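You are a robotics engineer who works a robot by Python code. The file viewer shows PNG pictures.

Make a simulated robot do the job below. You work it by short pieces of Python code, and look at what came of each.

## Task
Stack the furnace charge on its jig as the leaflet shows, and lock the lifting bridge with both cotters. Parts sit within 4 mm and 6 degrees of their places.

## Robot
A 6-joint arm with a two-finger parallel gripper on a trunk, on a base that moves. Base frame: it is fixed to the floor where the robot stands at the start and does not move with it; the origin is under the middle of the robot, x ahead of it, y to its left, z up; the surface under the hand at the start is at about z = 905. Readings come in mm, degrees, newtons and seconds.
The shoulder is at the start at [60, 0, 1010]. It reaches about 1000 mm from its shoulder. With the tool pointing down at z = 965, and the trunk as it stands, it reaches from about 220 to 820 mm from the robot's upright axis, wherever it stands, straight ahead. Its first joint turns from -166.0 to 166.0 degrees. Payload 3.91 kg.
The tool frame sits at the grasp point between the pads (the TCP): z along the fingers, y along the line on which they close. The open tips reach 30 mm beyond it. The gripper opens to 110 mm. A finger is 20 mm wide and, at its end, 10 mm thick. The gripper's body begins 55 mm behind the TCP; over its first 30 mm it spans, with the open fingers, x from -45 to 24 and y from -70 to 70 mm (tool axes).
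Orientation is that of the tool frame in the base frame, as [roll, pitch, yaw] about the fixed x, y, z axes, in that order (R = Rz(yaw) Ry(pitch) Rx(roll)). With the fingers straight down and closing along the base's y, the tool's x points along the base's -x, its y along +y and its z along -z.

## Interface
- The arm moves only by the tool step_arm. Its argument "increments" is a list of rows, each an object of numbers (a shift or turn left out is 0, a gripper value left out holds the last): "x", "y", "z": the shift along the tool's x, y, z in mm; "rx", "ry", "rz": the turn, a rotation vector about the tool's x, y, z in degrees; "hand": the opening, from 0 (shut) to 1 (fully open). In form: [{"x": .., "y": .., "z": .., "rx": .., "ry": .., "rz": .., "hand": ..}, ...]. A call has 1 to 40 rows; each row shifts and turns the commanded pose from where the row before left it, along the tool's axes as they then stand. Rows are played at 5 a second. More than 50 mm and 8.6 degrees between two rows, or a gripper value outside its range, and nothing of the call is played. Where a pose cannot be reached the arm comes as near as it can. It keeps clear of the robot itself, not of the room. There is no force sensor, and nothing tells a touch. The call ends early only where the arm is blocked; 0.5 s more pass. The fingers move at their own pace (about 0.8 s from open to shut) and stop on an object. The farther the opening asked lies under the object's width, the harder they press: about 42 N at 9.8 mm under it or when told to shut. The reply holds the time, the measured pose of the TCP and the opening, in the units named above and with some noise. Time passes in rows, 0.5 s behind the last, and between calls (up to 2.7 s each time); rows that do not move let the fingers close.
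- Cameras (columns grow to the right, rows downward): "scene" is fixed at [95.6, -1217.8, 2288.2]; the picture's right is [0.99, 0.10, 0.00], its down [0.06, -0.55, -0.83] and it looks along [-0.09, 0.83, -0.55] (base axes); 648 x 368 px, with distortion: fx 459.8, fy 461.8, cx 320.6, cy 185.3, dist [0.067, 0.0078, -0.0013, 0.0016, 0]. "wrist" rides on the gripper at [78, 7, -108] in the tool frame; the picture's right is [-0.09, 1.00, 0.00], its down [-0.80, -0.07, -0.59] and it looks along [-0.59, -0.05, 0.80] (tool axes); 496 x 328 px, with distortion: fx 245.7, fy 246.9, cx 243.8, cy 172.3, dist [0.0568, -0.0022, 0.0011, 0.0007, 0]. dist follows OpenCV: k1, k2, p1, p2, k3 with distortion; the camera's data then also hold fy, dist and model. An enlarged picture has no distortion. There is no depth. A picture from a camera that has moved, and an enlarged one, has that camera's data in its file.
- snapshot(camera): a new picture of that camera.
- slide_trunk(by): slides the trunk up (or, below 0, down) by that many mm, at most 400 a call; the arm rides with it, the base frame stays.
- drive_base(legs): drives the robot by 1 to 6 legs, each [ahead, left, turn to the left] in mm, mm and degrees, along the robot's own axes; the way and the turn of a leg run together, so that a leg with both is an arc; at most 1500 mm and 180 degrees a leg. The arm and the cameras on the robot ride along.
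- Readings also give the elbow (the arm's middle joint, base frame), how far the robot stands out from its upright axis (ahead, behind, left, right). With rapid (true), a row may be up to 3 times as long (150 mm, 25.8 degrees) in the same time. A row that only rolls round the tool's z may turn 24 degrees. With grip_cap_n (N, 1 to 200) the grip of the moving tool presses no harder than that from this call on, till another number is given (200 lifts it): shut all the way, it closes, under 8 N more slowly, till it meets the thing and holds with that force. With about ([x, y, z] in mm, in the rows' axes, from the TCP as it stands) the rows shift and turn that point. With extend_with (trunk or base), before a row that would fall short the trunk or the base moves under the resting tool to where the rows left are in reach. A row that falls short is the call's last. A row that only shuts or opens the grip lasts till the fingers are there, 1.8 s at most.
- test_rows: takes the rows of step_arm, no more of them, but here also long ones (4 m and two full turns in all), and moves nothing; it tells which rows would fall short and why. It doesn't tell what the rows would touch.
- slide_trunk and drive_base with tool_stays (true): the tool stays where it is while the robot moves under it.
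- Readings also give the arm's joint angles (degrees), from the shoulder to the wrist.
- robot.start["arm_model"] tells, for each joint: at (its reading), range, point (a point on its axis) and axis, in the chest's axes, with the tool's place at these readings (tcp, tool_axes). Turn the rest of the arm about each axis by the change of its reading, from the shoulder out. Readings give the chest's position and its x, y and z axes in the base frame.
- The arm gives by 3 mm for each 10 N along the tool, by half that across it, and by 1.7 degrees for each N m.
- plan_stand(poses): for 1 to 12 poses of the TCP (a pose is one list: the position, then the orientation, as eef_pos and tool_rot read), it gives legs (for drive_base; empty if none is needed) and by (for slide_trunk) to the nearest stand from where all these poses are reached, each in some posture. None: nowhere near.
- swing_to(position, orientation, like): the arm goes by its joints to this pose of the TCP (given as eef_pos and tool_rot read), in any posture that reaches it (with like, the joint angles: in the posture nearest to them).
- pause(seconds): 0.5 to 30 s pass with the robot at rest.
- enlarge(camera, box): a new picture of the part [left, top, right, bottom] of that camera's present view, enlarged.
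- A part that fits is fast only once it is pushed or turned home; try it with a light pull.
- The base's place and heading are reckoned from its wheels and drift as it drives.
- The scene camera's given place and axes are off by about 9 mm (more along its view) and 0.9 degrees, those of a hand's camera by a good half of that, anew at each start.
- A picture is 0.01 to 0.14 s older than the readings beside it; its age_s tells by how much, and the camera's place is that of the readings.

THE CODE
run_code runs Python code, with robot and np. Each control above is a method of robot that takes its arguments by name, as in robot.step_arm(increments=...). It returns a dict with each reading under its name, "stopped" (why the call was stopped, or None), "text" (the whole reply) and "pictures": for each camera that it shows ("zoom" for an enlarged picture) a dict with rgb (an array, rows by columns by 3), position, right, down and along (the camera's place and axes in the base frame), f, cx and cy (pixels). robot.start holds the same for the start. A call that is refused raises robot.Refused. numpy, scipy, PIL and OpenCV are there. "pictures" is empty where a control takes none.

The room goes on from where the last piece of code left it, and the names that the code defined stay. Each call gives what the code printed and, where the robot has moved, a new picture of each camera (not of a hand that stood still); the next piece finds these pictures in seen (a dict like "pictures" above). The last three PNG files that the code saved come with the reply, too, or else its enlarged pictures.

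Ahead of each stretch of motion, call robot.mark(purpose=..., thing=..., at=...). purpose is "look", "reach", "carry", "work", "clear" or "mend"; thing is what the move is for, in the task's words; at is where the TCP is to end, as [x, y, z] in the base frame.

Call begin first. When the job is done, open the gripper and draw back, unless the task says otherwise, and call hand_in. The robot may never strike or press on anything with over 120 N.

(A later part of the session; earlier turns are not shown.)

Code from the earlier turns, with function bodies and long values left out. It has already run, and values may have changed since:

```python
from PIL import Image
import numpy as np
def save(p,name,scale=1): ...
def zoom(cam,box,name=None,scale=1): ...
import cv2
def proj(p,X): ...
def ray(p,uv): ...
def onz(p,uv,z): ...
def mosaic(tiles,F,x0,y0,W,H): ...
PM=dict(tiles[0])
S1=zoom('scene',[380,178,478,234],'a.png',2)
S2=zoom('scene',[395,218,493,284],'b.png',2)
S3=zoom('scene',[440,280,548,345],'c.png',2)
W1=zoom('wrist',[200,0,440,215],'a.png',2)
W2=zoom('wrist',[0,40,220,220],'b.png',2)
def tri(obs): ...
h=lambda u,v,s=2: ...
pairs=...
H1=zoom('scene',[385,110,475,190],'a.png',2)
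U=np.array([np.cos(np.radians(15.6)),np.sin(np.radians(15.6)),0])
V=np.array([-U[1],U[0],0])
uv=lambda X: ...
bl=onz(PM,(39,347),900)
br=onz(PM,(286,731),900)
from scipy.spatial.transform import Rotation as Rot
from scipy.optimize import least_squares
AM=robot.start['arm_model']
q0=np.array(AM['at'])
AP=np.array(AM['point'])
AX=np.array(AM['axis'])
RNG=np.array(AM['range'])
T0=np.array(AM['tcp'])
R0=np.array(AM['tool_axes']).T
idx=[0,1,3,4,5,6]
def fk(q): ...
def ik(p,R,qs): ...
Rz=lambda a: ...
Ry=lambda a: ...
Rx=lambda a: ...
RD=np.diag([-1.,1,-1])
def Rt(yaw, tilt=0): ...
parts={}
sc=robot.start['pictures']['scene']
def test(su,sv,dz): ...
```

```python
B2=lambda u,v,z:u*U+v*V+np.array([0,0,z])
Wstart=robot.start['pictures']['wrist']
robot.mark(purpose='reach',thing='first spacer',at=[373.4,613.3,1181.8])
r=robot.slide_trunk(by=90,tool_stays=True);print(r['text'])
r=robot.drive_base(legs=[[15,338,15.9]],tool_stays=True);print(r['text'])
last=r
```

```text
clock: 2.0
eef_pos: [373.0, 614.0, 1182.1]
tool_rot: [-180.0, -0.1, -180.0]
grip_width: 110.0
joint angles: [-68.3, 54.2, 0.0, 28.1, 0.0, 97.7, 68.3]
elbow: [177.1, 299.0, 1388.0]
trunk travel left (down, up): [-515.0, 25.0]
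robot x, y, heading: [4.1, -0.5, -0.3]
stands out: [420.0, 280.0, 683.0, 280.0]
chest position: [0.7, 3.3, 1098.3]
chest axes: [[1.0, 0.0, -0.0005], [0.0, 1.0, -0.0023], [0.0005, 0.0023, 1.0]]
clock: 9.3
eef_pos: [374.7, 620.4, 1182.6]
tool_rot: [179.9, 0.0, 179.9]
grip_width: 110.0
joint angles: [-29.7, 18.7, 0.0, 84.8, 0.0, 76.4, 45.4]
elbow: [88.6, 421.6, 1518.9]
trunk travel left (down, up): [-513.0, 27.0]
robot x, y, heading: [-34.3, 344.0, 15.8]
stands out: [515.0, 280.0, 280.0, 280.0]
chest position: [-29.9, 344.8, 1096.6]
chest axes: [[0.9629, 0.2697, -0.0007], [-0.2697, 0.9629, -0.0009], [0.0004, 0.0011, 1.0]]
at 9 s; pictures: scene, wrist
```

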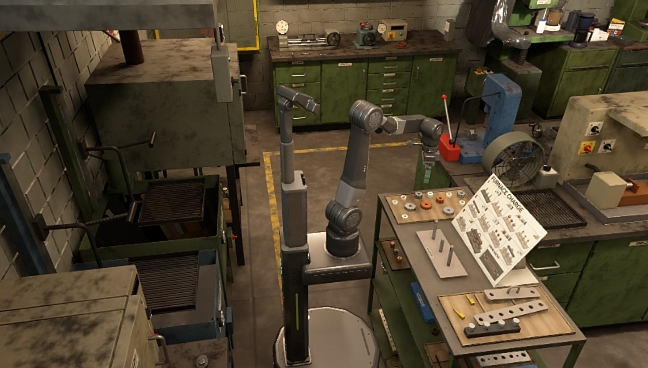

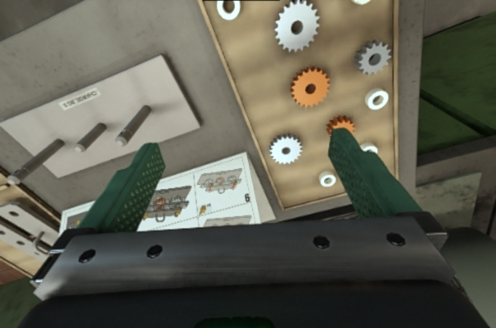

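```python
H1=zoom('scene',[385,110,475,175],'a.png',2)
print(proj(H1,[374.7,620.4,1182.6])*2, proj(H1,[296,628,1291])*2,H1['f'])
for i in range(5):
    r=robot.snapshot(camera='wrist'); p=r['pictures']['wrist']
    with np.printoptions(precision=4): print(list(r.keys()) if i==0 else '',r.get('eef_pos'),r.get('tool_rot'),p['position'],p['along'],p['right'])
print(r['text'])
r=robot.test_rows(increments=[{'z':10}]);print(r['text'])
import inspect
print([m for m in dir(robot) if not m.startswith('_')])
W3=zoom('wrist',[120,0,420,200],'b.png',2)
```

```text
[577.  669.8] [404.8 411.2] 2650.3
['stopped', 'text', 'taken', 'pictures'] None None [ 296.9  626.5 1290. ] [ 0.5901 -0.0545 -0.8055] [ 0.09    0.9959 -0.0014]
 None None [ 296.9  626.5 1290. ] [ 0.5901 -0.0545 -0.8055] [ 0.09    0.9959 -0.0014]
 None None [ 296.9  626.5 1290. ] [ 0.5901 -0.0545 -0.8055] [ 0.09    0.9959 -0.0014]
 None None [ 296.9  626.5 1290. ] [ 0.5901 -0.0545 -0.8055] [ 0.09    0.9959 -0.0014]
 None None [ 296.9  626.5 1290. ] [ 0.5901 -0.0545 -0.8055] [ 0.09    0.9959 -0.0014]
taken
every row is in reach
['Refused', 'start']
at 9 s; pictures: scene, wrist, a.png, b.png
```

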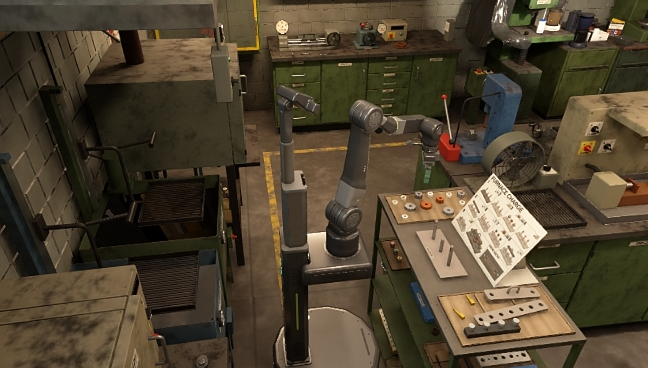

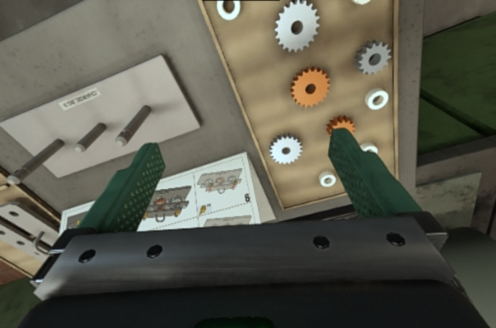

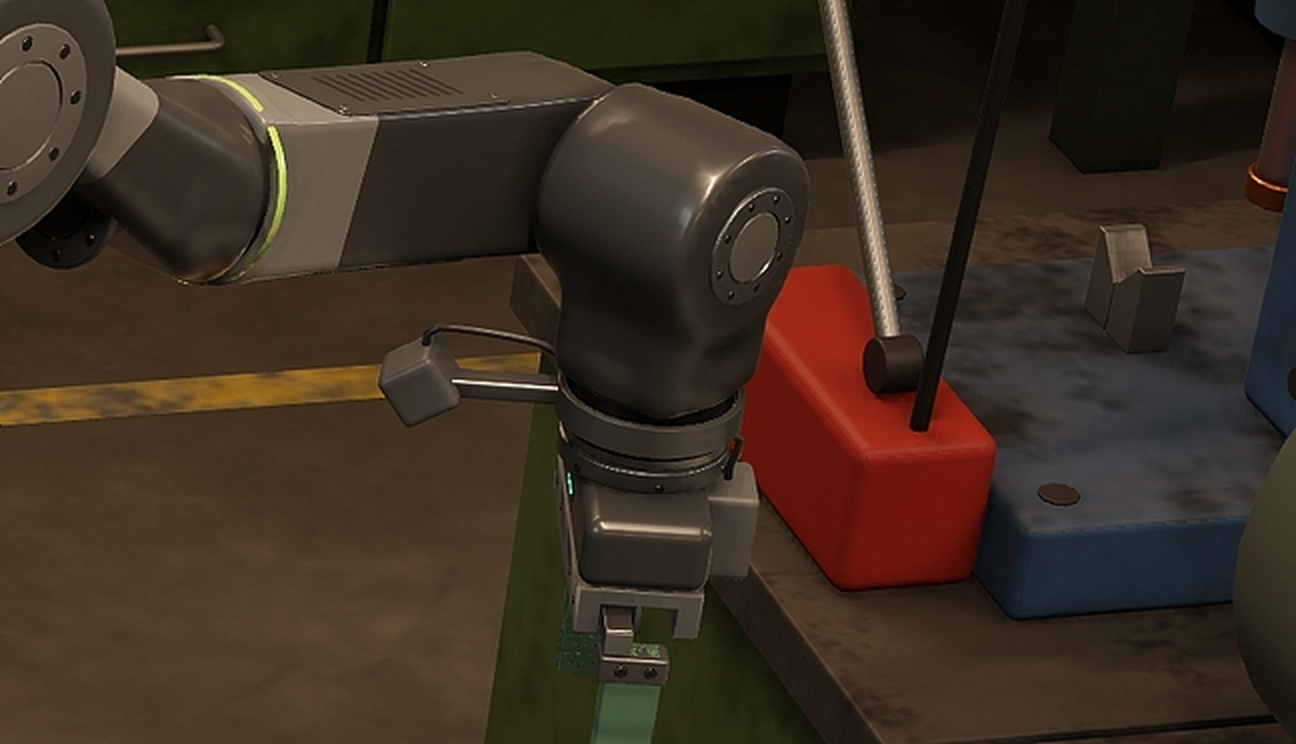

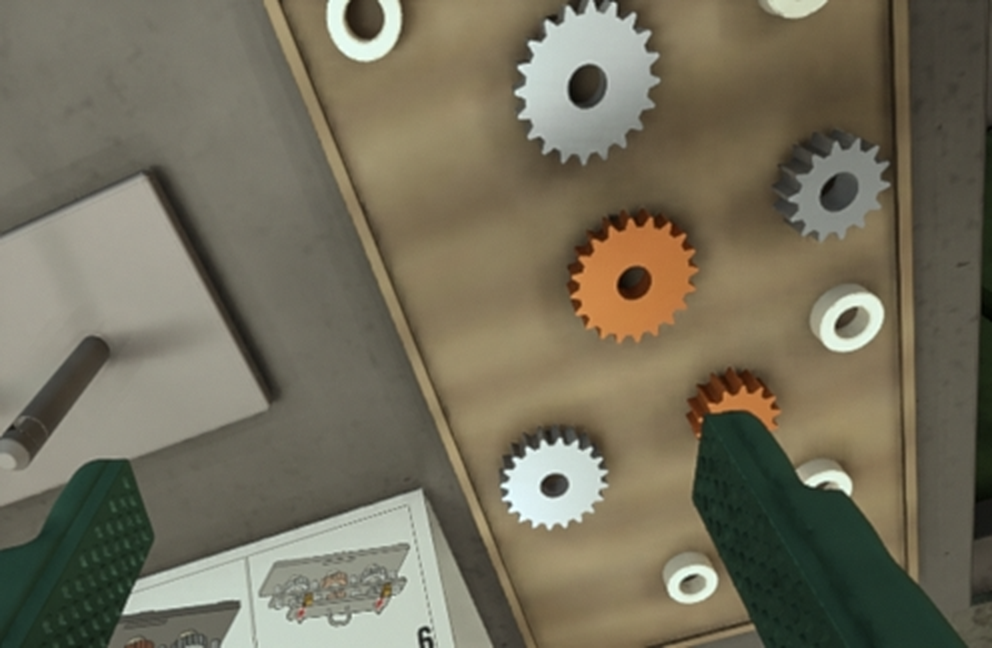

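```python
import time
def grab(cam,box,k=4.0):
    W,H=(496,328) if cam=='wrist' else (648,368)
    f0=245.7 if cam=='wrist' else 459.8
    x0,y0,x1,y1=[int(round(b)) for b in box]
    x0=max(0,x0);y0=max(0,y0);x1=min(W,x1);y1=min(H,y1)
    tw,th=int(W/k),int(H/k)
    def st(a,b,t,M):
        if b-a<=t: 
            return [int(np.clip((a+b-t)//2,0,M-t))]
        n=int(np.ceil((b-a-t)/(t-5)))+1
        return [int(round(s)) for s in np.linspace(a,b-t,n)]
    tiles=[zoom(cam,[x,y,x+tw,y+th]) for x in st(x0,x1,tw,W) for y in st(y0,y1,th,H)]
    F=f0*k
    lo=np.min([[-t['cx']*F/t['f'],-t['cy']*F/t['f']] for t in tiles],0)
    hi=np.max([[(t['rgb'].shape[1]-t['cx'])*F/t['f'],(t['rgb'].shape[0]-t['cy'])*F/t['f']] for t in tiles],0)
    lo=np.floor(lo);Wd,Hd=(np.ceil(hi)-lo).astype(int)
    p={k_:tiles[0][k_] for k_ in ('position','right','down','along')}
    p.update(rgb=mosaic(tiles,F,lo[0],lo[1],Wd,Hd),f=F,cx=-lo[0],cy=-lo[1],cam=cam)
    return p
t=time.time()
V0=grab('wrist',[0,0,496,260],4);print(time.time()-t,V0['rgb'].shape,V0['cx'],V0['cy'])
save(V0,'a.png')
```

```text
7.1484034061431885 (1017, 1925, 3) 948.0 670.0
at 9 s; pictures: a.png
```

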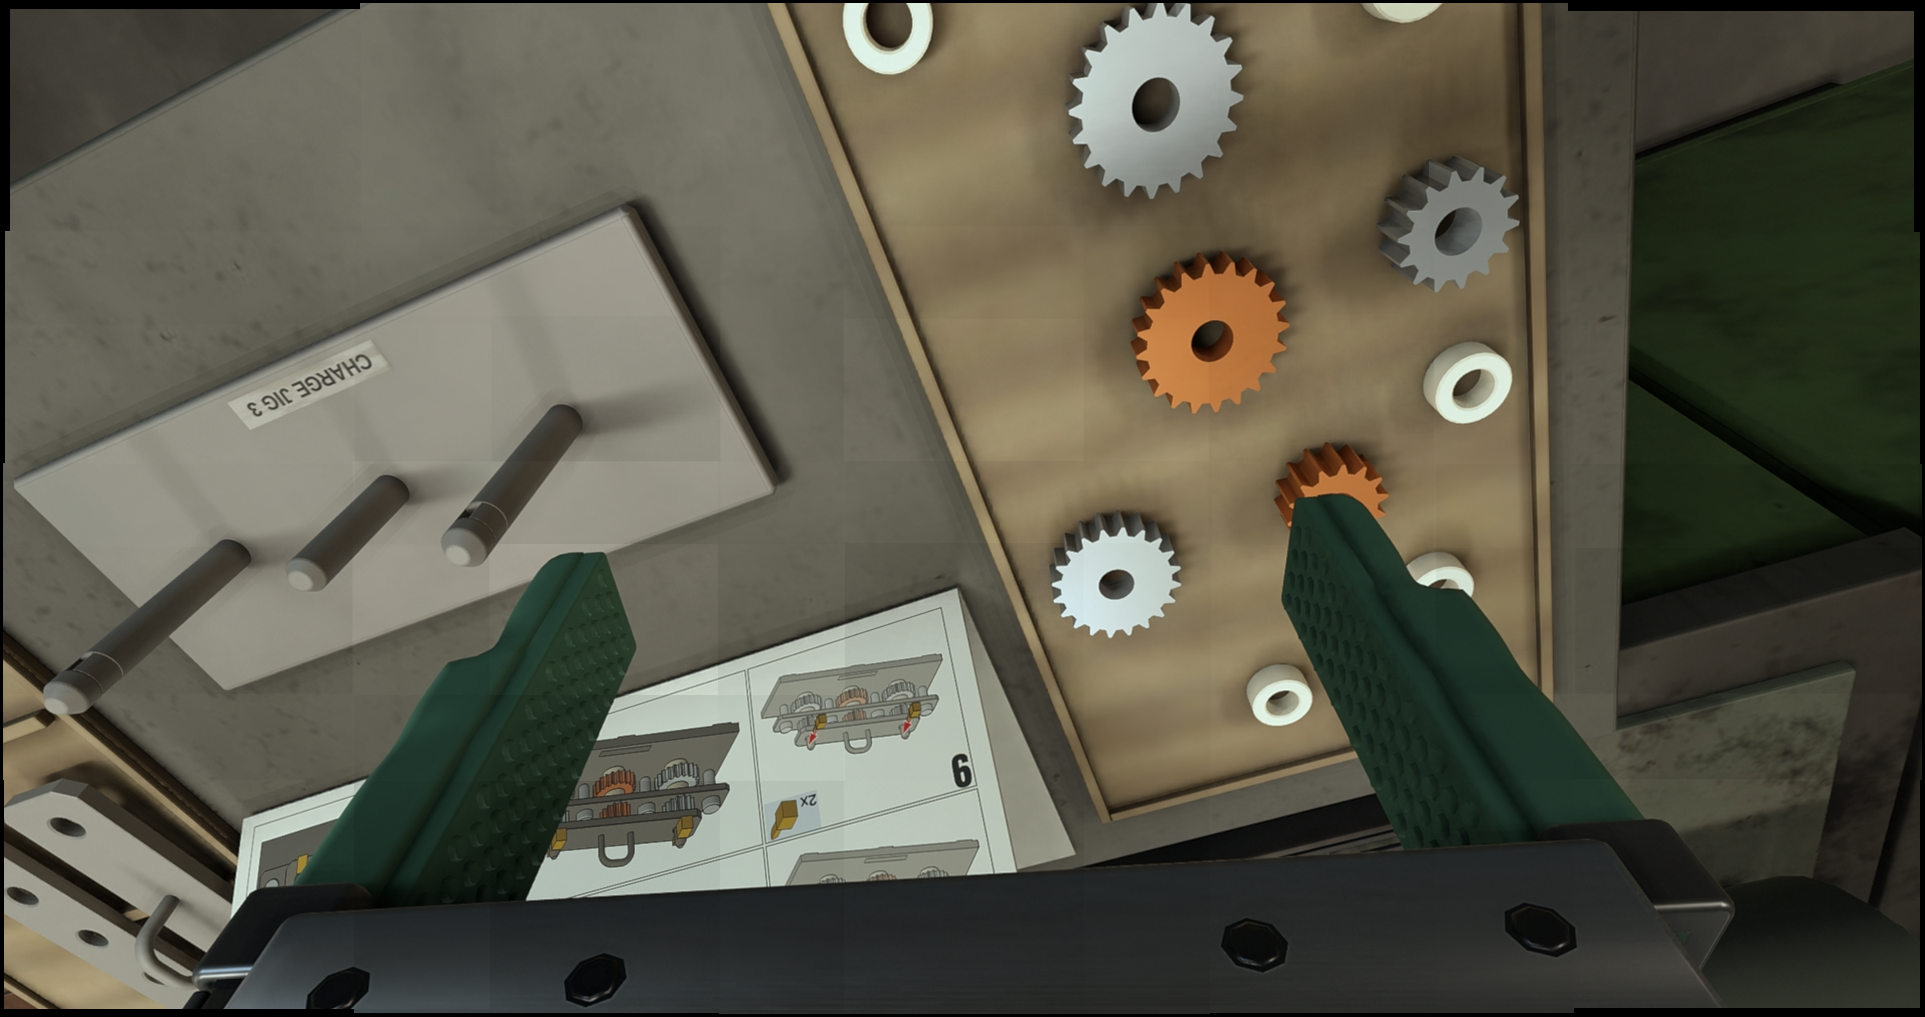

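```python
from PIL import ImageDraw
def Rof(rpy): return Rot.from_euler('xyz',rpy,degrees=True).as_matrix()
def camR(p): return np.stack([p['right'],p['down'],p['along']],1)
RC0=Rof(robot.start['tool_rot']).T@camR(Wstart); u_,s_,vt=np.linalg.svd(RC0);RC0=u_@vt
with np.printoptions(precision=4): print(RC0.T, (Rof(last['tool_rot']).T@camR(V0)).T)
TC0=np.array([78,7,-108.])
def toolcam(p,RC=None,TC=None):
    RC=RC0 if RC is None else RC; TC=TC0 if TC is None else TC
    q=dict(p);q.update(position=TC,right=RC[:,0],down=RC[:,1],along=RC[:,2]);return q
def crop(p,c,half,s,curves=(),pts=(),grid=0,gain=1):
    hx,hy=(half,half) if np.isscalar(half) else half
    x0,y0=int(c[0]-hx),int(c[1]-hy)
    M=np.array([[s,0,-x0*s],[0,s,-y0*s]],float)
    im=cv2.warpAffine(np.asarray(p['rgb']),M,(int(2*hx*s),int(2*hy*s)),flags=cv2.INTER_CUBIC)
    if gain!=1: im=(255*(im/255.)**(1/gain)).astype(np.uint8)
    im=np.ascontiguousarray(im)
    T=lambda q:(np.asarray(q)-[x0,y0])*s
    for cu in curves:
        cv2.polylines(im,[np.round(T(cu)*16).astype(np.int32)],False,(255,0,0),1,cv2.LINE_AA,4)
    for q in pts:
        q=np.round(T(q)*16).astype(int);cv2.circle(im,(int(q[0]),int(q[1])),32,(0,255,255),1,cv2.LINE_AA,4)
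    if grid:
        for x in range((x0//grid+1)*grid,int(x0+2*hx),grid):
            X=int((x-x0)*s);cv2.line(im,(X,0),(X,8),(255,255,0));cv2.putText(im,str(x),(X-12,20),0,.35,(255,255,0))
        for y in range((y0//grid+1)*grid,int(y0+2*hy),grid):
            Y=int((y-y0)*s);cv2.line(im,(0,Y),(8,Y),(255,255,0));cv2.putText(im,str(y),(10,Y+4),0,.35,(255,255,0))
    return im
def sheet(ims,name,cols=None):
    cols=cols or len(ims);Hh=max(i.shape[0] for i in ims);Ww=max(i.shape[1] for i in ims)
    rows=(len(ims)+cols-1)//cols;o=np.zeros((rows*Hh,cols*Ww,3),np.uint8)
    for n,i in enumerate(ims): o[(n//cols)*Hh:(n//cols)*Hh+i.shape[0],(n%cols)*Ww:(n%cols)*Ww+i.shape[1]]=i
    Image.fromarray(o).save(name)
tc=toolcam(V0)
ims=[]
for s in (-1,1):
    c=proj(tc,[[10,55*s,-20],[10,55*s,30],[-10,55*s,30],[-10,55*s,-20]]);print(c)
    ims.append(crop(V0,c[1:3].mean(0),100,3.5,[c],grid=20,gain=1.6))
sheet(ims,'a.png')
```

```text
[[-0.0883  0.9961  0.0014]
 [-0.8007 -0.0701 -0.595 ]
 [-0.5926 -0.0537  0.8037]] [[-0.0883  0.9961  0.0031]
 [-0.8025 -0.0694 -0.5926]
 [-0.5902 -0.0549  0.8054]]
[[469.9 725.3]
 [594.7 521.7]
 [630.3 626.8]
 [528.5 844.8]]
[[1436.9  658.4]
 [1305.2  464.8]
 [1289.6  578. ]
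 [1403.1  790.4]]
at 9 s; pictures: a.png
```

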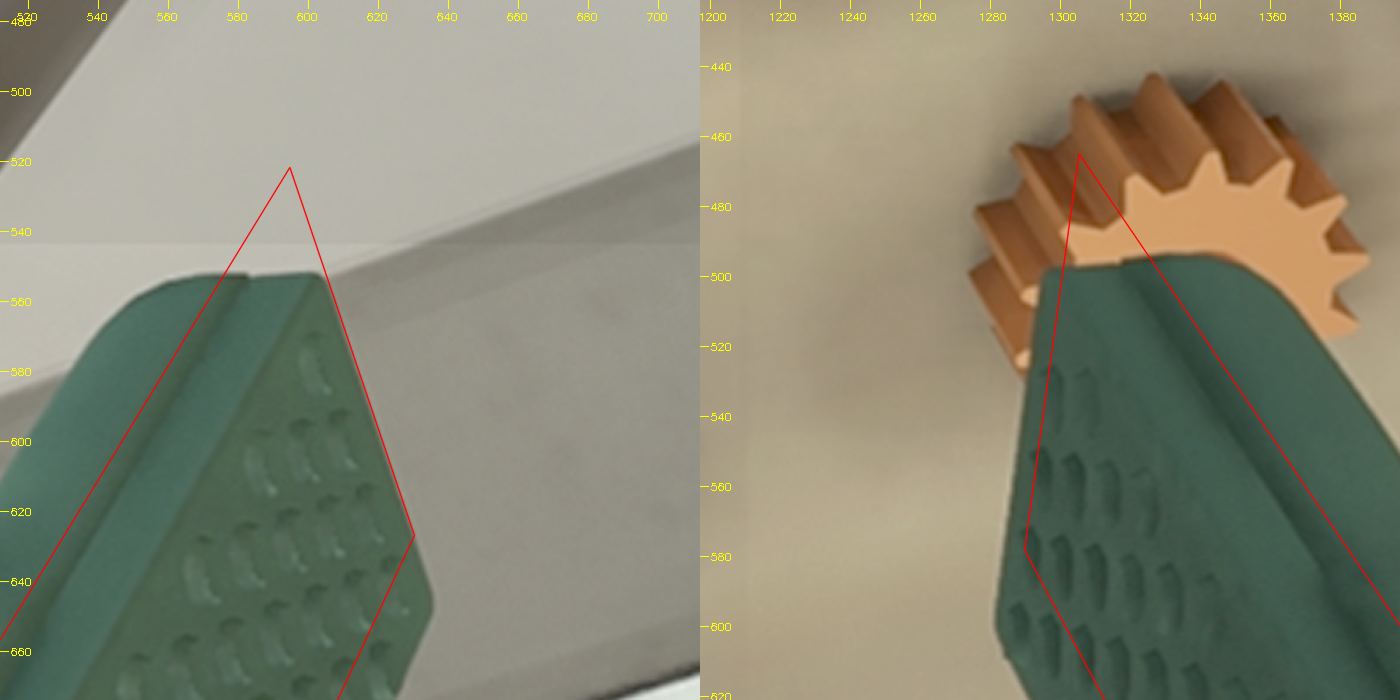

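```python
from scipy.ndimage import map_coordinates,gaussian_filter
def gray(p):
    if '_g' not in p: p['_g']=gaussian_filter(np.log(np.asarray(p['rgb'],float).mean(2)+20),0.7)
    return p['_g']
def circ(C,r,n=72,a0=0,a1=360):
    a=np.radians(np.linspace(a0,a1,n));return np.asarray(C,float)+r*np.stack([np.cos(a),np.sin(a),0*a],1)
def samp(p,X):
    q=proj(p,X);return map_coordinates(gray(p),[q[...,1],q[...,0]],order=1,mode='nearest')
def fitcirc(p,C,r,pol,search=5,band=1.0,a0=0,a1=360,fixr=False):
    """pol +1: brighter outside. Returns centre on plane z=C[2], radius, rms, share of inliers"""
    C=np.array(C,float);a=np.radians(np.linspace(a0,a1,90,endpoint=False));D=np.stack([np.cos(a),np.sin(a),0*a],1)
    best=None
    if search>0:
        g=np.arange(-search,search+.01,0.4);O=np.stack(np.meshgrid(g,g,[0.]),-1).reshape(-1,3)
        P=C+O[:,None,:]
        d=pol*(samp(p,P+(r+.6)*D)-samp(p,P+(r-.6)*D))
        sc_=np.tanh(d/0.12).mean(1);C=C+O[np.argmax(sc_)]
    for it in range(3):
        rs=r+np.linspace(-band,band,41)
        pr=samp(p,C+rs[None,:,None]*D[:,None,:]);g=pol*np.gradient(pr,axis=1)
        j=np.argmax(g[:,1:-1],1)+1;ii=np.arange(len(a));g0,g1,g2=g[ii,j-1],g[ii,j],g[ii,j+1]
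        off=np.clip(0.5*(g0-g2)/np.minimum(g0-2*g1+g2,-1e-9),-1,1)
        rr=rs[j]+off*(rs[1]-rs[0]);ok=g1>0.25*np.median(g1)
        E=(C+rr[:,None]*D)[ok,:2]
        s=least_squares(lambda x:np.r_[np.linalg.norm(E-x[:2],axis=1)-x[2],(x[2]-r)*(30 if fixr else 0)],[C[0],C[1],r],loss='cauchy',f_scale=0.12)
        C[:2]=s.x[:2];r=s.x[2]
    res=s.fun[:-1]
    return C,r,float(np.median(np.abs(res))),float((np.abs(res)<.3).sum()/len(a))
SC=grab('scene',[380,180,480,290],6);SC2=grab('scene',[435,275,580,355],6)
ZT={'A':920,'B':920,'C':920,'D':920,'E':920,'F':920,'G1':920,'GO':920,'G2':920,'P1':929,'PO':929,'P2':929}
PT={k:B2(*parts[k][:2],ZT[k]) for k in parts}
PT.update(t1=np.array([437.3,455.9,1018]),t2=np.array([460.5,372.9,984]),t3=np.array([483.7,289.9,1018]))
OBS={}
def spec(k):
    if k[0]=='t': return 4.0,-1
    return 8.8,+1
def observe(p,name,keys,init=None,search=5,show=None,half=16):
    ims=[];OBS.setdefault(name,{'p':p,'uv':{}})
    for k in keys:
        r,pol=spec(k);C0=PT[k] if not init or k not in init else onz(p,init[k],PT[k][2])
        C,rr,e,fr=fitcirc(p,C0,r,pol,search)
        q=proj(p,C);OBS[name]['uv'][k]=q
        print(name,k,C,round(rr,2),round(e,2),round(fr,2))
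        hp=half*p['f']/((C-p['position'])@p['along'])
        ims.append(crop(p,q,hp,100/hp,[proj(p,circ(C,rr))]))
    if show: sheet(ims,show,min(6,len(ims)))
observe(SC,'scene',list(PT),show='a.png',search=3)
observe(V0,'V0',['G1','GO','G2','P1','D','F','t1','t2','t3'],init={'G1':(1156,104),'GO':(1212,340),'G2':(1116,584),'P1':(1458,231),'D':(1473,386),'F':(1282,700),'t1':(458,555),'t2':(300,578),'t3':(58,702)},show='b.png',search=2)
```

```text
scene A [315.7 602.3 920. ] 7.72 0.18 0.71
scene B [271.2 718.6 920. ] 7.8 0.31 0.48
scene C [317.3 767.2 920. ] 7.63 0.28 0.52
scene D [456.3 812.2 920. ] 7.62 0.25 0.54
scene E [551.5 817.3 920. ] 7.68 0.27 0.54
scene F [608.1 752.6 920. ] 7.75 0.23 0.56
scene G1 [347.1 690.9 920. ] 7.63 0.2 0.68
scene GO [427.4 713.2 920. ] 7.69 0.22 0.6
scene G2 [531.9 676.6 920. ] 7.63 0.25 0.59
scene P1 [394.5 790.7 929. ] 7.54 0.27 0.58
scene PO [499.7 762.6 929. ] 7.63 0.2 0.61
scene P2 [612.4 820.2 929. ] 7.63 0.27 0.53
scene t1 [ 439.1  458.3 1018. ] 3.96 0.26 0.41
scene t2 [461.4 372.9 984. ] 3.94 0.21 0.62
scene t3 [ 484.9  290.6 1018. ] 3.83 0.17 0.66
V0 G1 [344.5 690.1 920. ] 7.71 0.04 1.0
V0 GO [424.2 713.8 920. ] 7.67 0.06 1.0
V0 G2 [527.9 679.2 920. ] 7.57 0.06 0.97
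V0 P1 [390.9 793.2 929. ] 7.68 0.06 1.0
V0 D [451.7 815.5 920. ] 7.67 0.06 0.98
V0 F [601.6 759.1 920. ] 7.63 0.1 0.91
V0 t1 [ 437.2  457.6 1018. ] 3.62 0.08 0.99
V0 t2 [459.9 375.4 984. ] 4.1 0.08 0.97
V0 t3 [ 484.2  292.3 1018. ] 4.03 0.18 0.63
at 9 s; pictures: a.png, b.png
```

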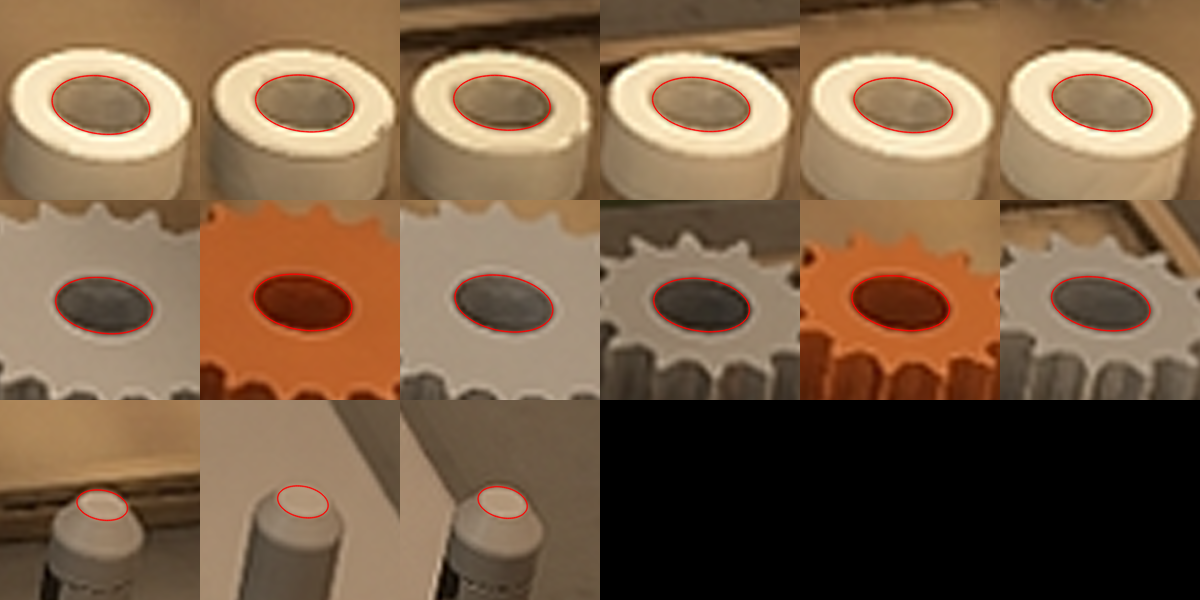

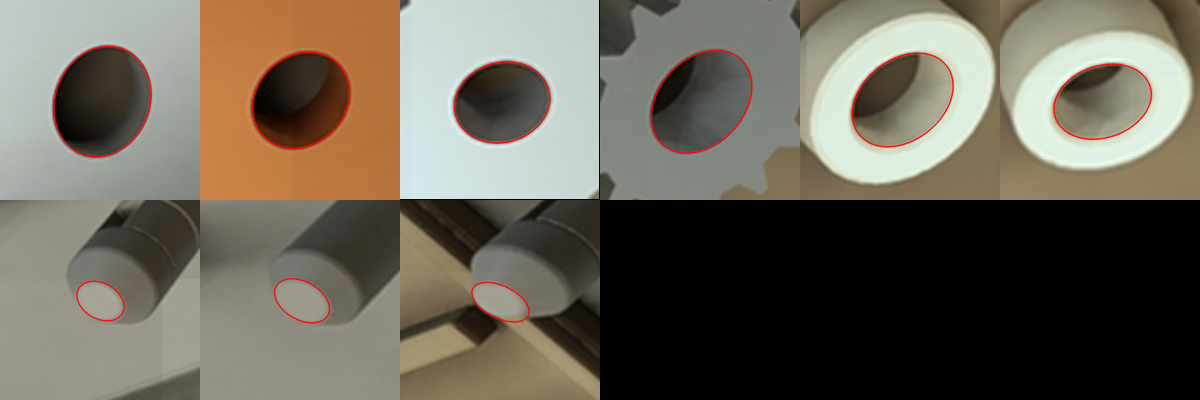

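```python
def side(p,C,half=(40,40),zr=(-40,15),s=10,normal=None,marks=()):
    """view of the upright plane through C that faces the camera (or has the given normal); axes in mm"""
    C=np.array(C,float);n=C-p['position'] if normal is None else np.array(normal,float);n[2]=0;n/=np.linalg.norm(n);a=np.array([n[1],-n[0],0])
    xs=np.arange(-half[0],half[1],1/s);zs=np.arange(zr[1],zr[0],-1/s)
    X=C+xs[None,:,None]*a+zs[:,None,None]*np.array([0,0,1.]);q=proj(p,X).astype(np.float32)
    im=cv2.remap(np.asarray(p['rgb']),q[...,0],q[...,1],cv2.INTER_CUBIC);im=(255*(im/255.)**.75).astype(np.uint8)
    for z in range(int(np.ceil(zr[0]/5))*5,int(zr[1]),5):
        Y=int((zr[1]-z)*s);cv2.line(im,(0,Y),(10,Y),(255,255,0));cv2.putText(im,str(z),(12,Y+4),0,.4,(255,255,0))
    for x in range(int(np.ceil(-half[0]/5))*5,int(half[1]),5):
        Xp=int((x+half[0])*s);cv2.line(im,(Xp,0),(Xp,8),(255,255,0));cv2.putText(im,str(x),(Xp-8,20),0,.35,(255,255,0))
    return im
def near(p,C,r):
    n=p['position']-C;n[2]=0;return C+r*n/np.linalg.norm(n)
S=lambda k:onz(SC,OBS['scene']['uv'][k],PT[k][2])
ims=[side(SC,near(SC,S('A'),14.5),(20,20),(-35,25),10),side(SC,near(SC,S('GO'),29),(20,20),(-35,25),10),side(SC,near(SC,S('PO'),21),(20,20),(-35,25),10),side(SC,near(SC,S('t3'),7),(20,20),(-45,15),10)]
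sheet(ims,'a.png')
ims=[side(SC,near(SC,S(k),7),(20,20),(-120,15),6) for k in('t1','t2','t3')]
sheet(ims,'b.png')
```

```text
at 9 s; pictures: a.png, b.png
```

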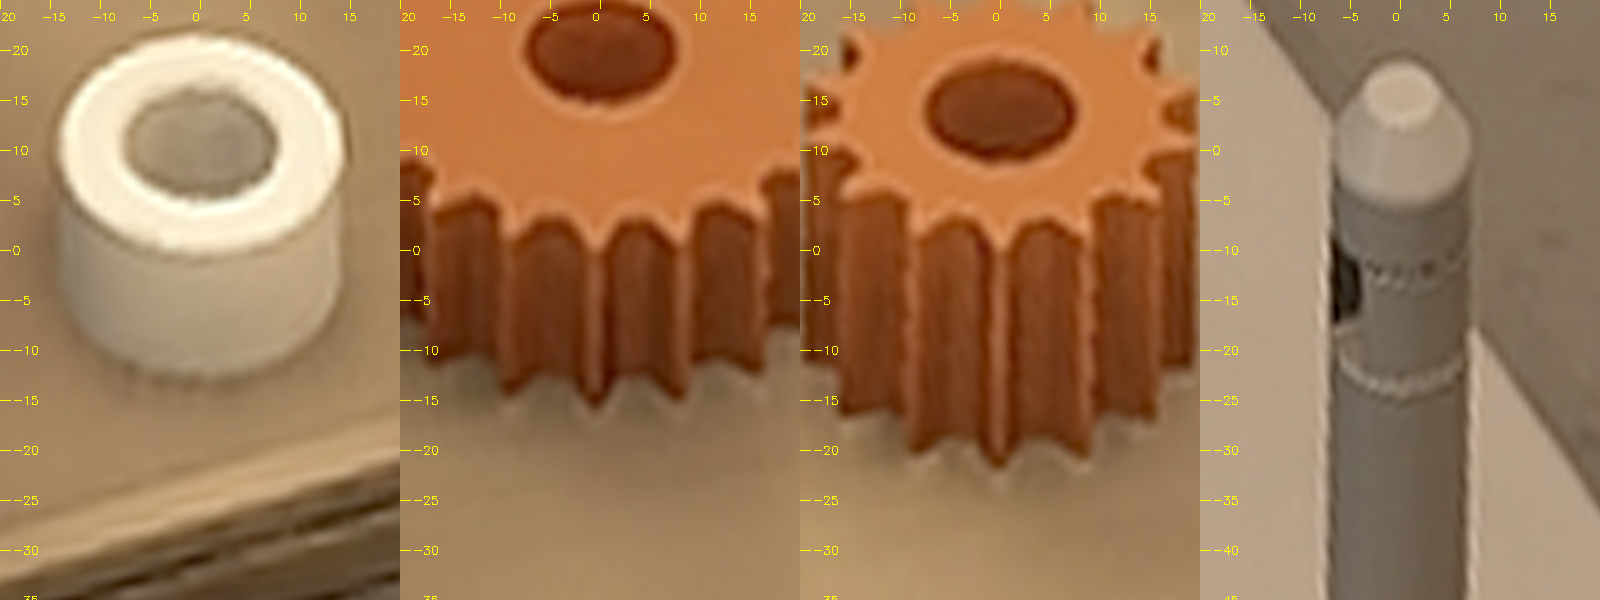

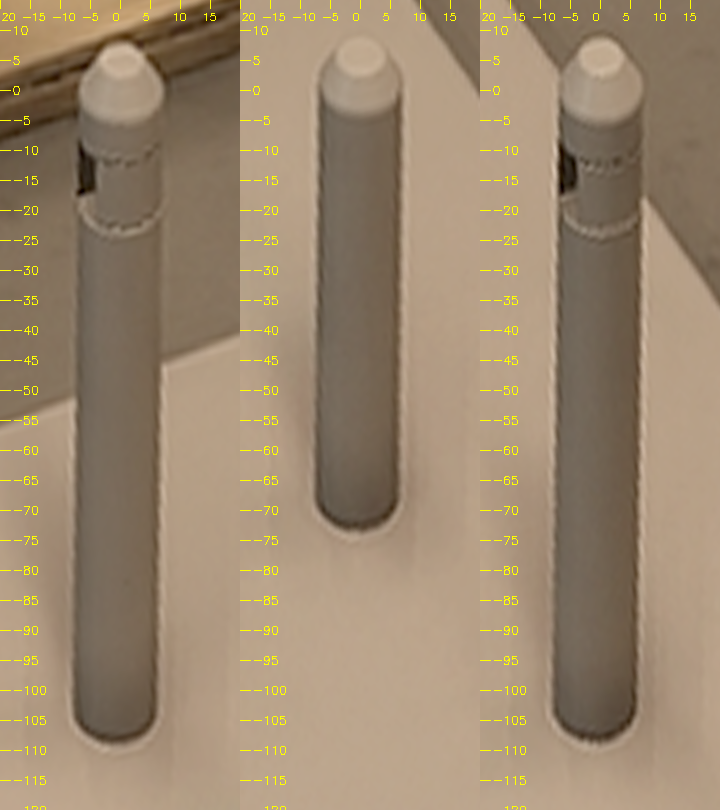

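```python
def top(p,u0,u1,v0,v1,z,s=3,grid=20,gain=1.3,polys=()):
    """plan view: u to the right, v upward"""
    us=np.arange(u0,u1,1/s);vs=np.arange(v1,v0,-1/s)
    X=us[None,:,None]*U+vs[:,None,None]*V+np.array([0,0,z]);q=proj(p,X).astype(np.float32)
    im=cv2.remap(np.asarray(p['rgb']),q[...,0],q[...,1],cv2.INTER_CUBIC);im=(255*(im/255.)**(1/gain)).astype(np.uint8)
    for a in range(int(np.ceil(u0/grid))*grid,int(u1),grid):
        Xp=int(round((a-u0)*s));cv2.line(im,(Xp,0),(Xp,8),(255,255,0));cv2.putText(im,str(a),(Xp-10,20),0,.35,(255,255,0))
    for b in range(int(np.ceil(v0/grid))*grid,int(v1),grid):
        Y=int(round((v1-b)*s));cv2.line(im,(0,Y),(8,Y),(255,255,0));cv2.putText(im,str(b),(10,Y+4),0,.35,(255,255,0))
    for P in polys:
        P=np.asarray(P,float);Q=np.stack([(P[:,0]-u0)*s,(v1-P[:,1])*s],1);cv2.polylines(im,[np.round(Q*16).astype(np.int32)],False,(255,0,0),1,cv2.LINE_AA,4)
    return im
for k in PT:
    if k in('A','B','C','D','E','F'): PT[k][2]=917
    if k[0]=='G': PT[k][2]=921
    if k[0]=='P': PT[k][2]=927
    print(k,uv(S(k)))
polys=[circ(uv(S(k)),{'G':29,'P':21}.get(k[0],14)) for k in ZT]
sheet([top(SC,400,860,440,720,909,3,polys=polys)],'a.png')
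```

```text
A [467.6 499.2 917. ]
B [456.1 623.4 917. ]
C [513.6 658.  917. ]
D [660. 664. 917.]
E [753.3 643.2 917. ]
F [790.4 565.6 917. ]
G1 [519.7 571.  921. ]
GO [602.9 571.  921. ]
G2 [693.6 507.7 921. ]
P1 [593.9 658.5 927. ]
PO [687.8 603.1 927. ]
P2 [812.  628.3 927. ]
t1 [ 546.2  323.6 1018. ]
t2 [544.7 235.3 984. ]
t3 [ 545.2  149.7 1018. ]
at 9 s; pictures: a.png
```

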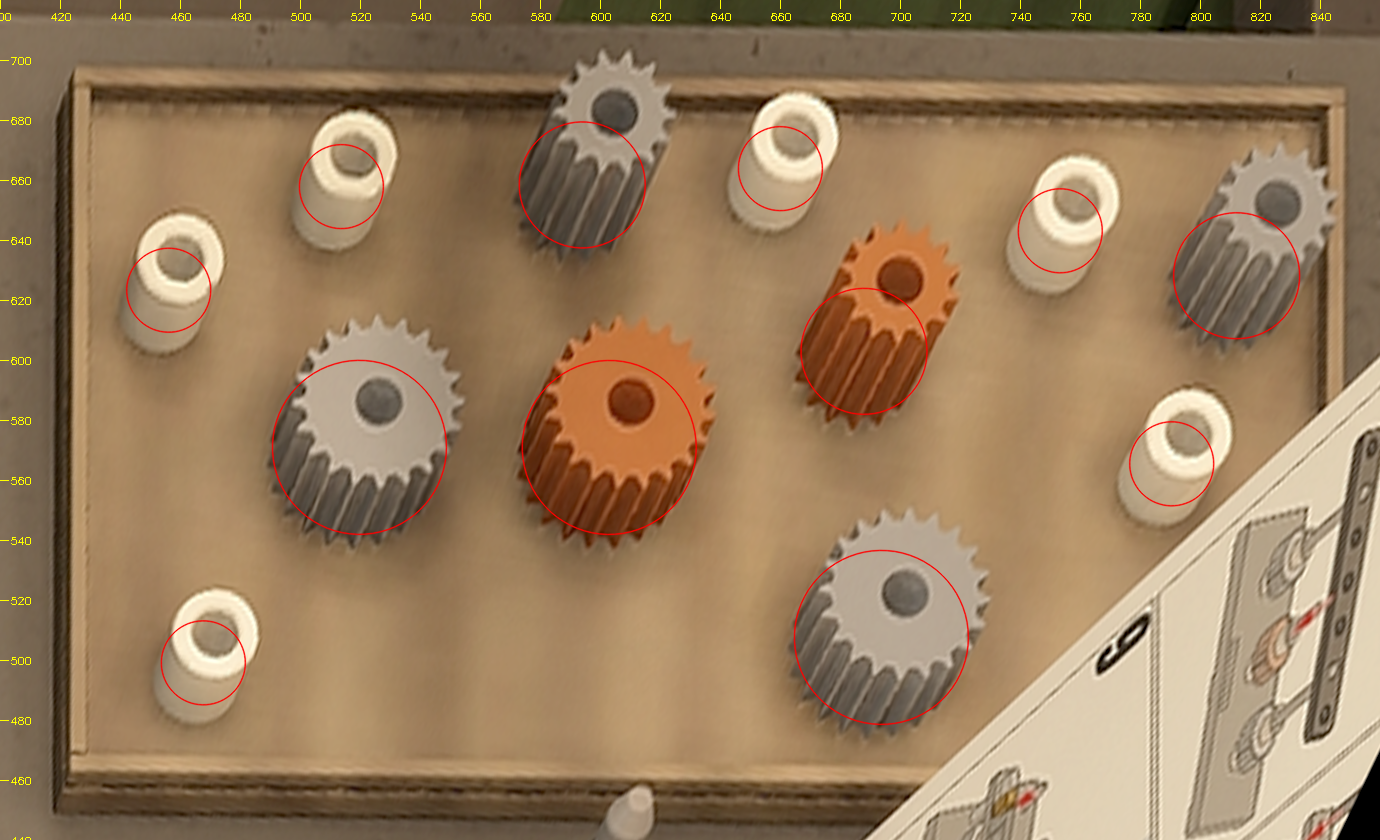

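```python
CA=15.6
RCART=Rz(CA)
def Rq(q): return Rz(CA+q[3])@Ry(q[4])@Rx(q[5])@RD
def Pq(q): return RCART@np.asarray(q[:3],float)
def toq(p,R,yawref=0):
    y,t,r=Rot.from_matrix(RCART.T@R@RD.T).as_euler('ZYX',degrees=True)
    y=(y-yawref+180)%360-180+yawref
    return np.r_[RCART.T@p,y,t,r]
LOG=[]
def note(r):
    global last
    last=r
    p=r['pictures'].get('wrist') if r.get('pictures') else None
    if p is None: p=robot.snapshot(camera='wrist')['pictures']['wrist']
    LOG.append(dict(p=np.array(r['eef_pos']),R=Rof(r['tool_rot']),cp=np.array(p['position']),cR=camR(p),q=np.array(r['joint angles']),w=r['grip_width'],t=r['clock']))
note(last)
def orth(M): a,_,b=np.linalg.svd(M);return a@b
def pose_of(p):
    R=orth(camR(p))@RC0.T;return np.array(p['position'])-R@TC0,R
def now():
    L=LOG[-1];R=orth(L['cR'])@RC0.T;return toq(L['cp']-R@TC0,R,YAW[0])
YAW=[0]
def plan(q0,wps,acc=450):
    """wps: (q, speed, blend, hand or None). Smooth path sampled at 5 rows a second"""
    Q=[np.array(q0,float)]+[np.r_[w[0],np.zeros(6-len(w[0]))] for w in wps]
    m=lambda d:max(np.linalg.norm(d[:3]),5.6*np.linalg.norm(d[3:]))
    L=[max(m(b-a),1e-6) for a,b in zip(Q,Q[1:])]
    bl=[0]+[min(wps[i][2],L[i]*.5 if i else L[i]*.9,L[i+1]*.5 if i+2<len(wps) else L[i+1]*.9) for i in range(len(wps)-1)]+[0]
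    pts=[Q[0]];vs=[0];seg=[0]
    for i in range(len(wps)):
        d=(Q[i+1]-Q[i])/L[i];a=Q[i]+d*bl[i];b=Q[i+1]-d*bl[i+1]
        n=max(2,int(m(b-a)/.5))
        for t in np.linspace(0,1,n+1)[1:]: pts.append(a+(b-a)*t);vs.append(wps[i][1]);seg.append(i)
        if i+1<len(wps):
            if bl[i+1]>0:
                d2=(Q[i+2]-Q[i+1])/L[i+1];c=Q[i+1]+d2*bl[i+1];n=max(4,int(bl[i+1]*4))
                turn=np.linalg.norm(d2[:3]-d[:3]);vc=np.sqrt(2*acc*1.5*bl[i+1]/max(turn,.05))
                for t in np.linspace(0,1,n+1)[1:]:
                    pts.append((1-t)**2*b+2*t*(1-t)*Q[i+1]+t*t*c);vs.append(min(vc,wps[i][1]*(1-t)+wps[i+1][1]*t));seg.append(i if t<.5 else i+1)
            else: vs[-1]=min(vs[-1],15)
    pts=np.array(pts);v=np.array(vs,float);v[-1]=0
    ds=np.array([m(d) for d in np.diff(pts,axis=0)])
    for i in range(1,len(v)): v[i]=min(v[i],np.sqrt(v[i-1]**2+2*acc*ds[i-1]))
    for i in range(len(v)-2,-1,-1): v[i]=min(v[i],np.sqrt(v[i+1]**2+2*acc*ds[i]))
    T=np.r_[0,np.cumsum(2*ds/np.maximum(v[1:]+v[:-1],1e-3))]
    n=max(1,int(np.ceil(T[-1]/.2)));ts=np.linspace(0,T[-1],n+1)
    qs=np.stack([np.interp(ts,T,pts[:,k]) for k in range(6)],1)
    sg=np.array(seg)[np.minimum(np.searchsorted(T,ts),len(seg)-1)]
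    rows=[];done=set()
    for a,b,s in zip(qs,qs[1:],sg[1:]):
        Ra,Rb=Rq(a),Rq(b);d=Ra.T@(Pq(b)-Pq(a));w=np.degrees(Rot.from_matrix(Ra.T@Rb).as_rotvec())
        row=dict(zip(('x','y','z','rx','ry','rz'),[round(float(x),4) for x in np.r_[d,w]]))
        for i in range(s+1):
            if wps[i][3] is not None and i not in done: row['hand']=wps[i][3]/110;done.add(i)
        rows.append(row)
    return rows,qs
def go(wps,pre=(),post=(),q0=None,cap=None,dry=False):
    rows,qs=plan(now() if q0 is None else q0,wps)
    rows=list(pre)+rows+list(post)
    t=robot.test_rows(increments=rows[:40])['text']
    if dry or 'every row is in reach' not in t:
        print(len(rows),'rows:',t)
        if not dry: raise RuntimeError('not in reach')
        return qs
    kw={} if cap is None else {'grip_cap_n':cap}
    while rows:
        r=robot.step_arm(increments=rows[:40],**kw);rows=rows[40:]
        if r['stopped']: print('STOPPED',r['stopped'],r['text']);break
    YAW[0]=qs[-1][3];note(r)
    with np.printoptions(precision=2): print('t',r['clock'],'at',now(),'err',now()-qs[-1],'grip',r['grip_width'],'j',np.array(r['joint angles']).round(0))
    if r['stopped']: raise RuntimeError('stopped')
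    return r
def hold(X,off,yaw,tilt=0,roll=0):
    """pose that puts the tool point off at cart point X"""
    q=np.array([0,0,0,yaw,tilt,roll],float);q[:3]=np.asarray(X,float)-RCART.T@Rq(q)@np.asarray(off,float);return q
up=lambda q,dz:np.asarray(q,float)+[0,0,dz,0,0,0]
print(now())
TILT=27
gA=hold([466,499,917],[0.4,0,23.4],8,TILT)
print(gA)
robot.mark(purpose='reach',thing='first spacer',at=list(Pq(gA)))
r=go([(up(gA,85),200,0,42)])
V1=grab('wrist',[0,0,496,260],4);save(V1,'a.png')
```

```text
[ 527.3  495.9 1181.8  -15.7    0.2    0. ]
[476.9 500.5 937.7   8.   27.    0. ]
t 11.8 at [ 478.14  500.54 1024.28    7.97   26.99   -0.17] err [ 1.27  0.01  1.62 -0.03 -0.01 -0.17] grip 41.8 j [-29.  37.   0.  89.   9.  79.  17.]
at 12 s; pictures: scene, wrist, a.png
```

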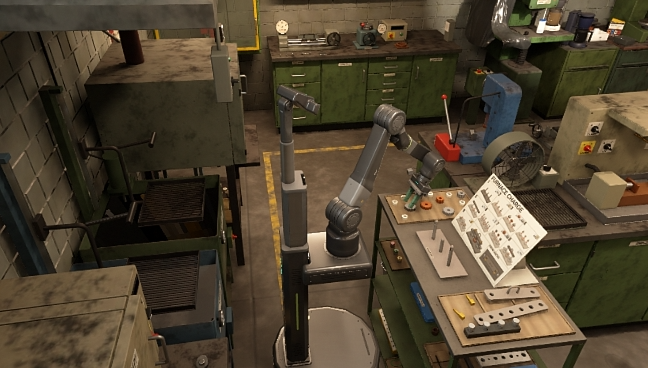

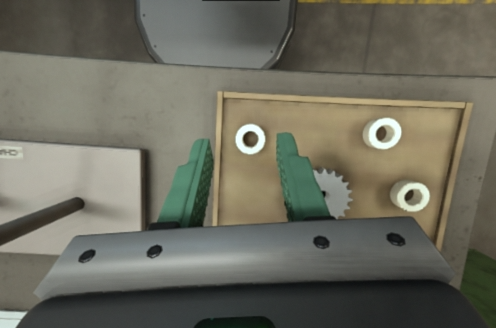

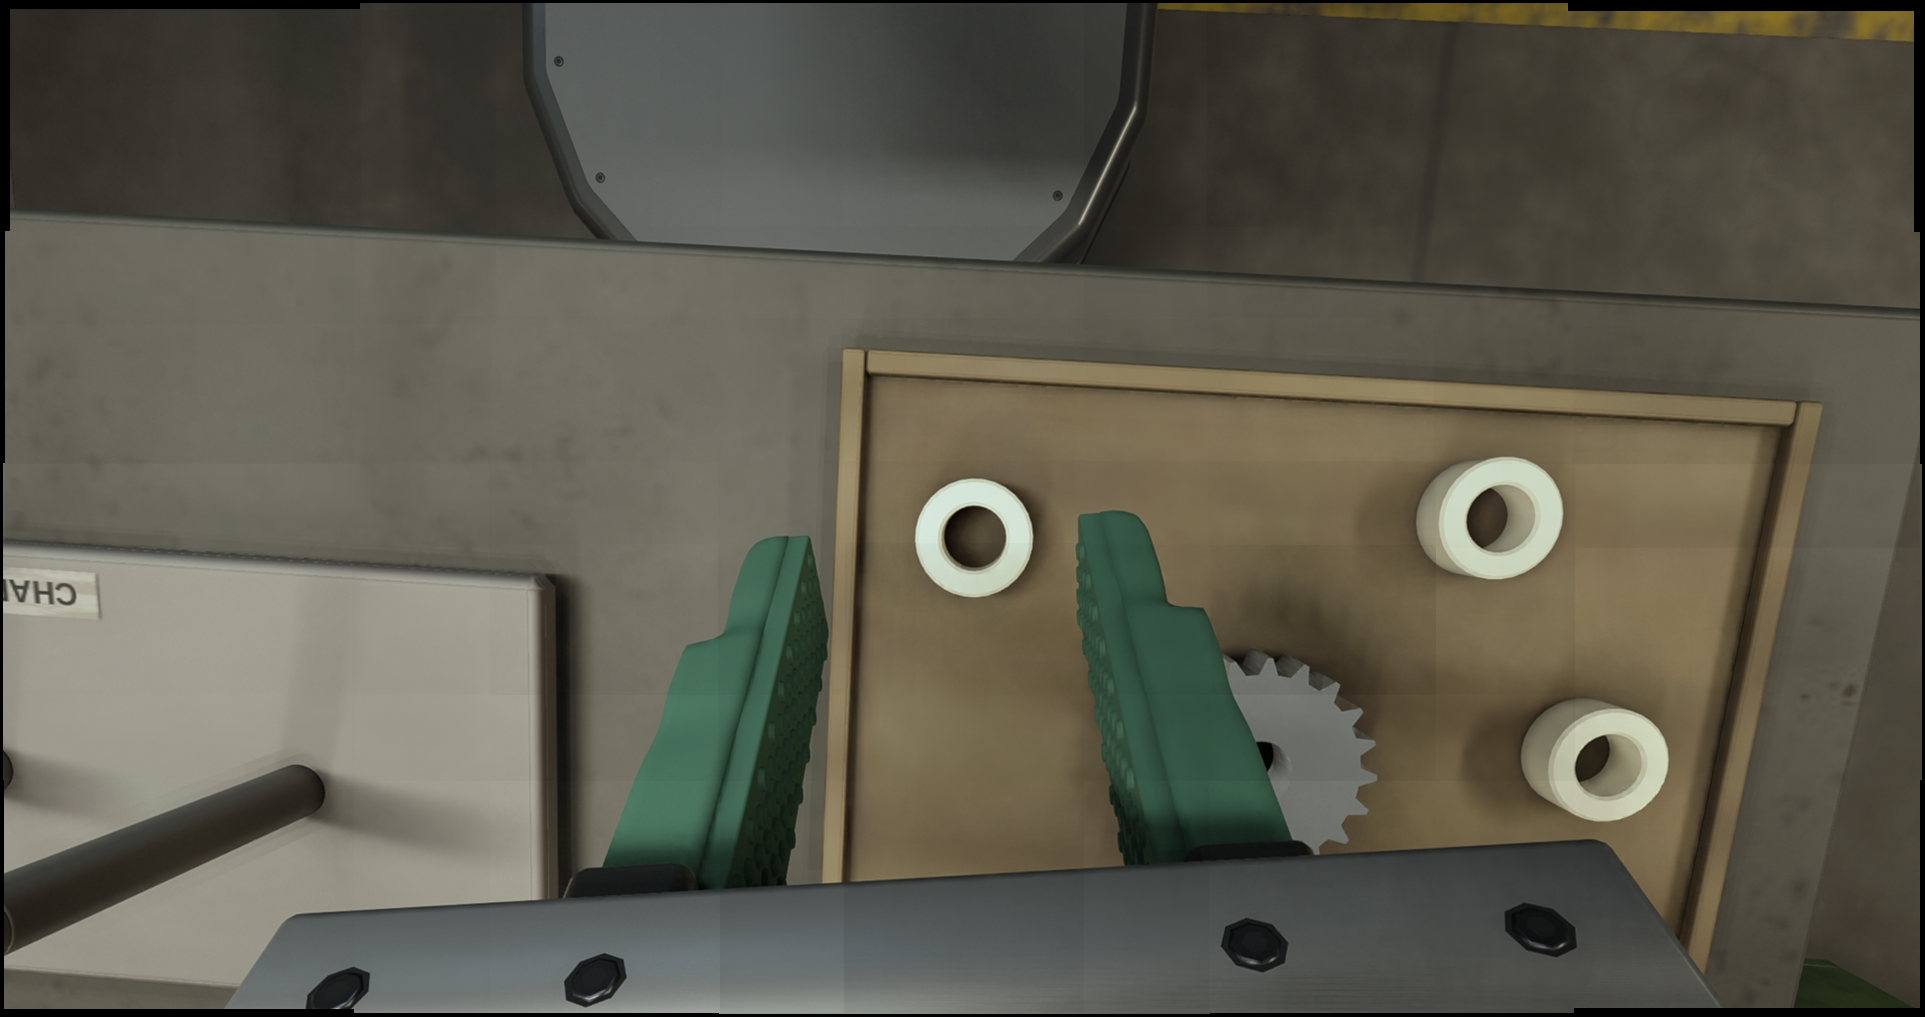

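```python
observe(V1,'V1',['A','B','C'],init={'A':(975,537),'B':(1501,518),'C':(1608,765)},show='b.png',search=1.5)
C,rr,e,fr=fitcirc(V0,onz(V0,(888,20),917),7.7,1,1.0,a0=-80,a1=80,fixr=True);print(C,rr,e,fr)
ims=[crop(V1,(805,580),70,5,grid=20,gain=1.8),crop(V1,(1085,560),70,5,grid=20,gain=1.8),crop(V1,(760,780),110,3.18,grid=20,gain=2.2),crop(V1,(1130,760),110,3.18,grid=20,gain=2.2)]
sheet(ims,'a.png',2)
ims=[crop(V0,(560,720),200,1.8,grid=50,gain=2),crop(V0,(1380,680),200,1.8,grid=50,gain=2)]
sheet(ims,'c.png',2)
for L in LOG:
    with np.printoptions(precision=2): print(L['R'].T@(L['cp']-L['p']),np.degrees(Rot.from_matrix(L['R'].T@orth(L['cR'])@RC0.T).as_rotvec()))
```

```text
V1 A [313.  607.9 917. ] 7.36 0.05 1.0
V1 B [268.3 723.  917. ] 7.8 0.03 1.0
V1 C [314.4 772.6 917. ] 8.39 0.15 0.6
[313.3 606.  917. ] 7.6976572487188575 0.05611139357955741 0.7666666666666667
[  77.81    6.15 -107.39] [0.08 0.17 0.  ]
[  76.98    7.76 -108.95] [-0.04 -0.01  0.03]
at 12 s; pictures: b.png, a.png, c.png
```

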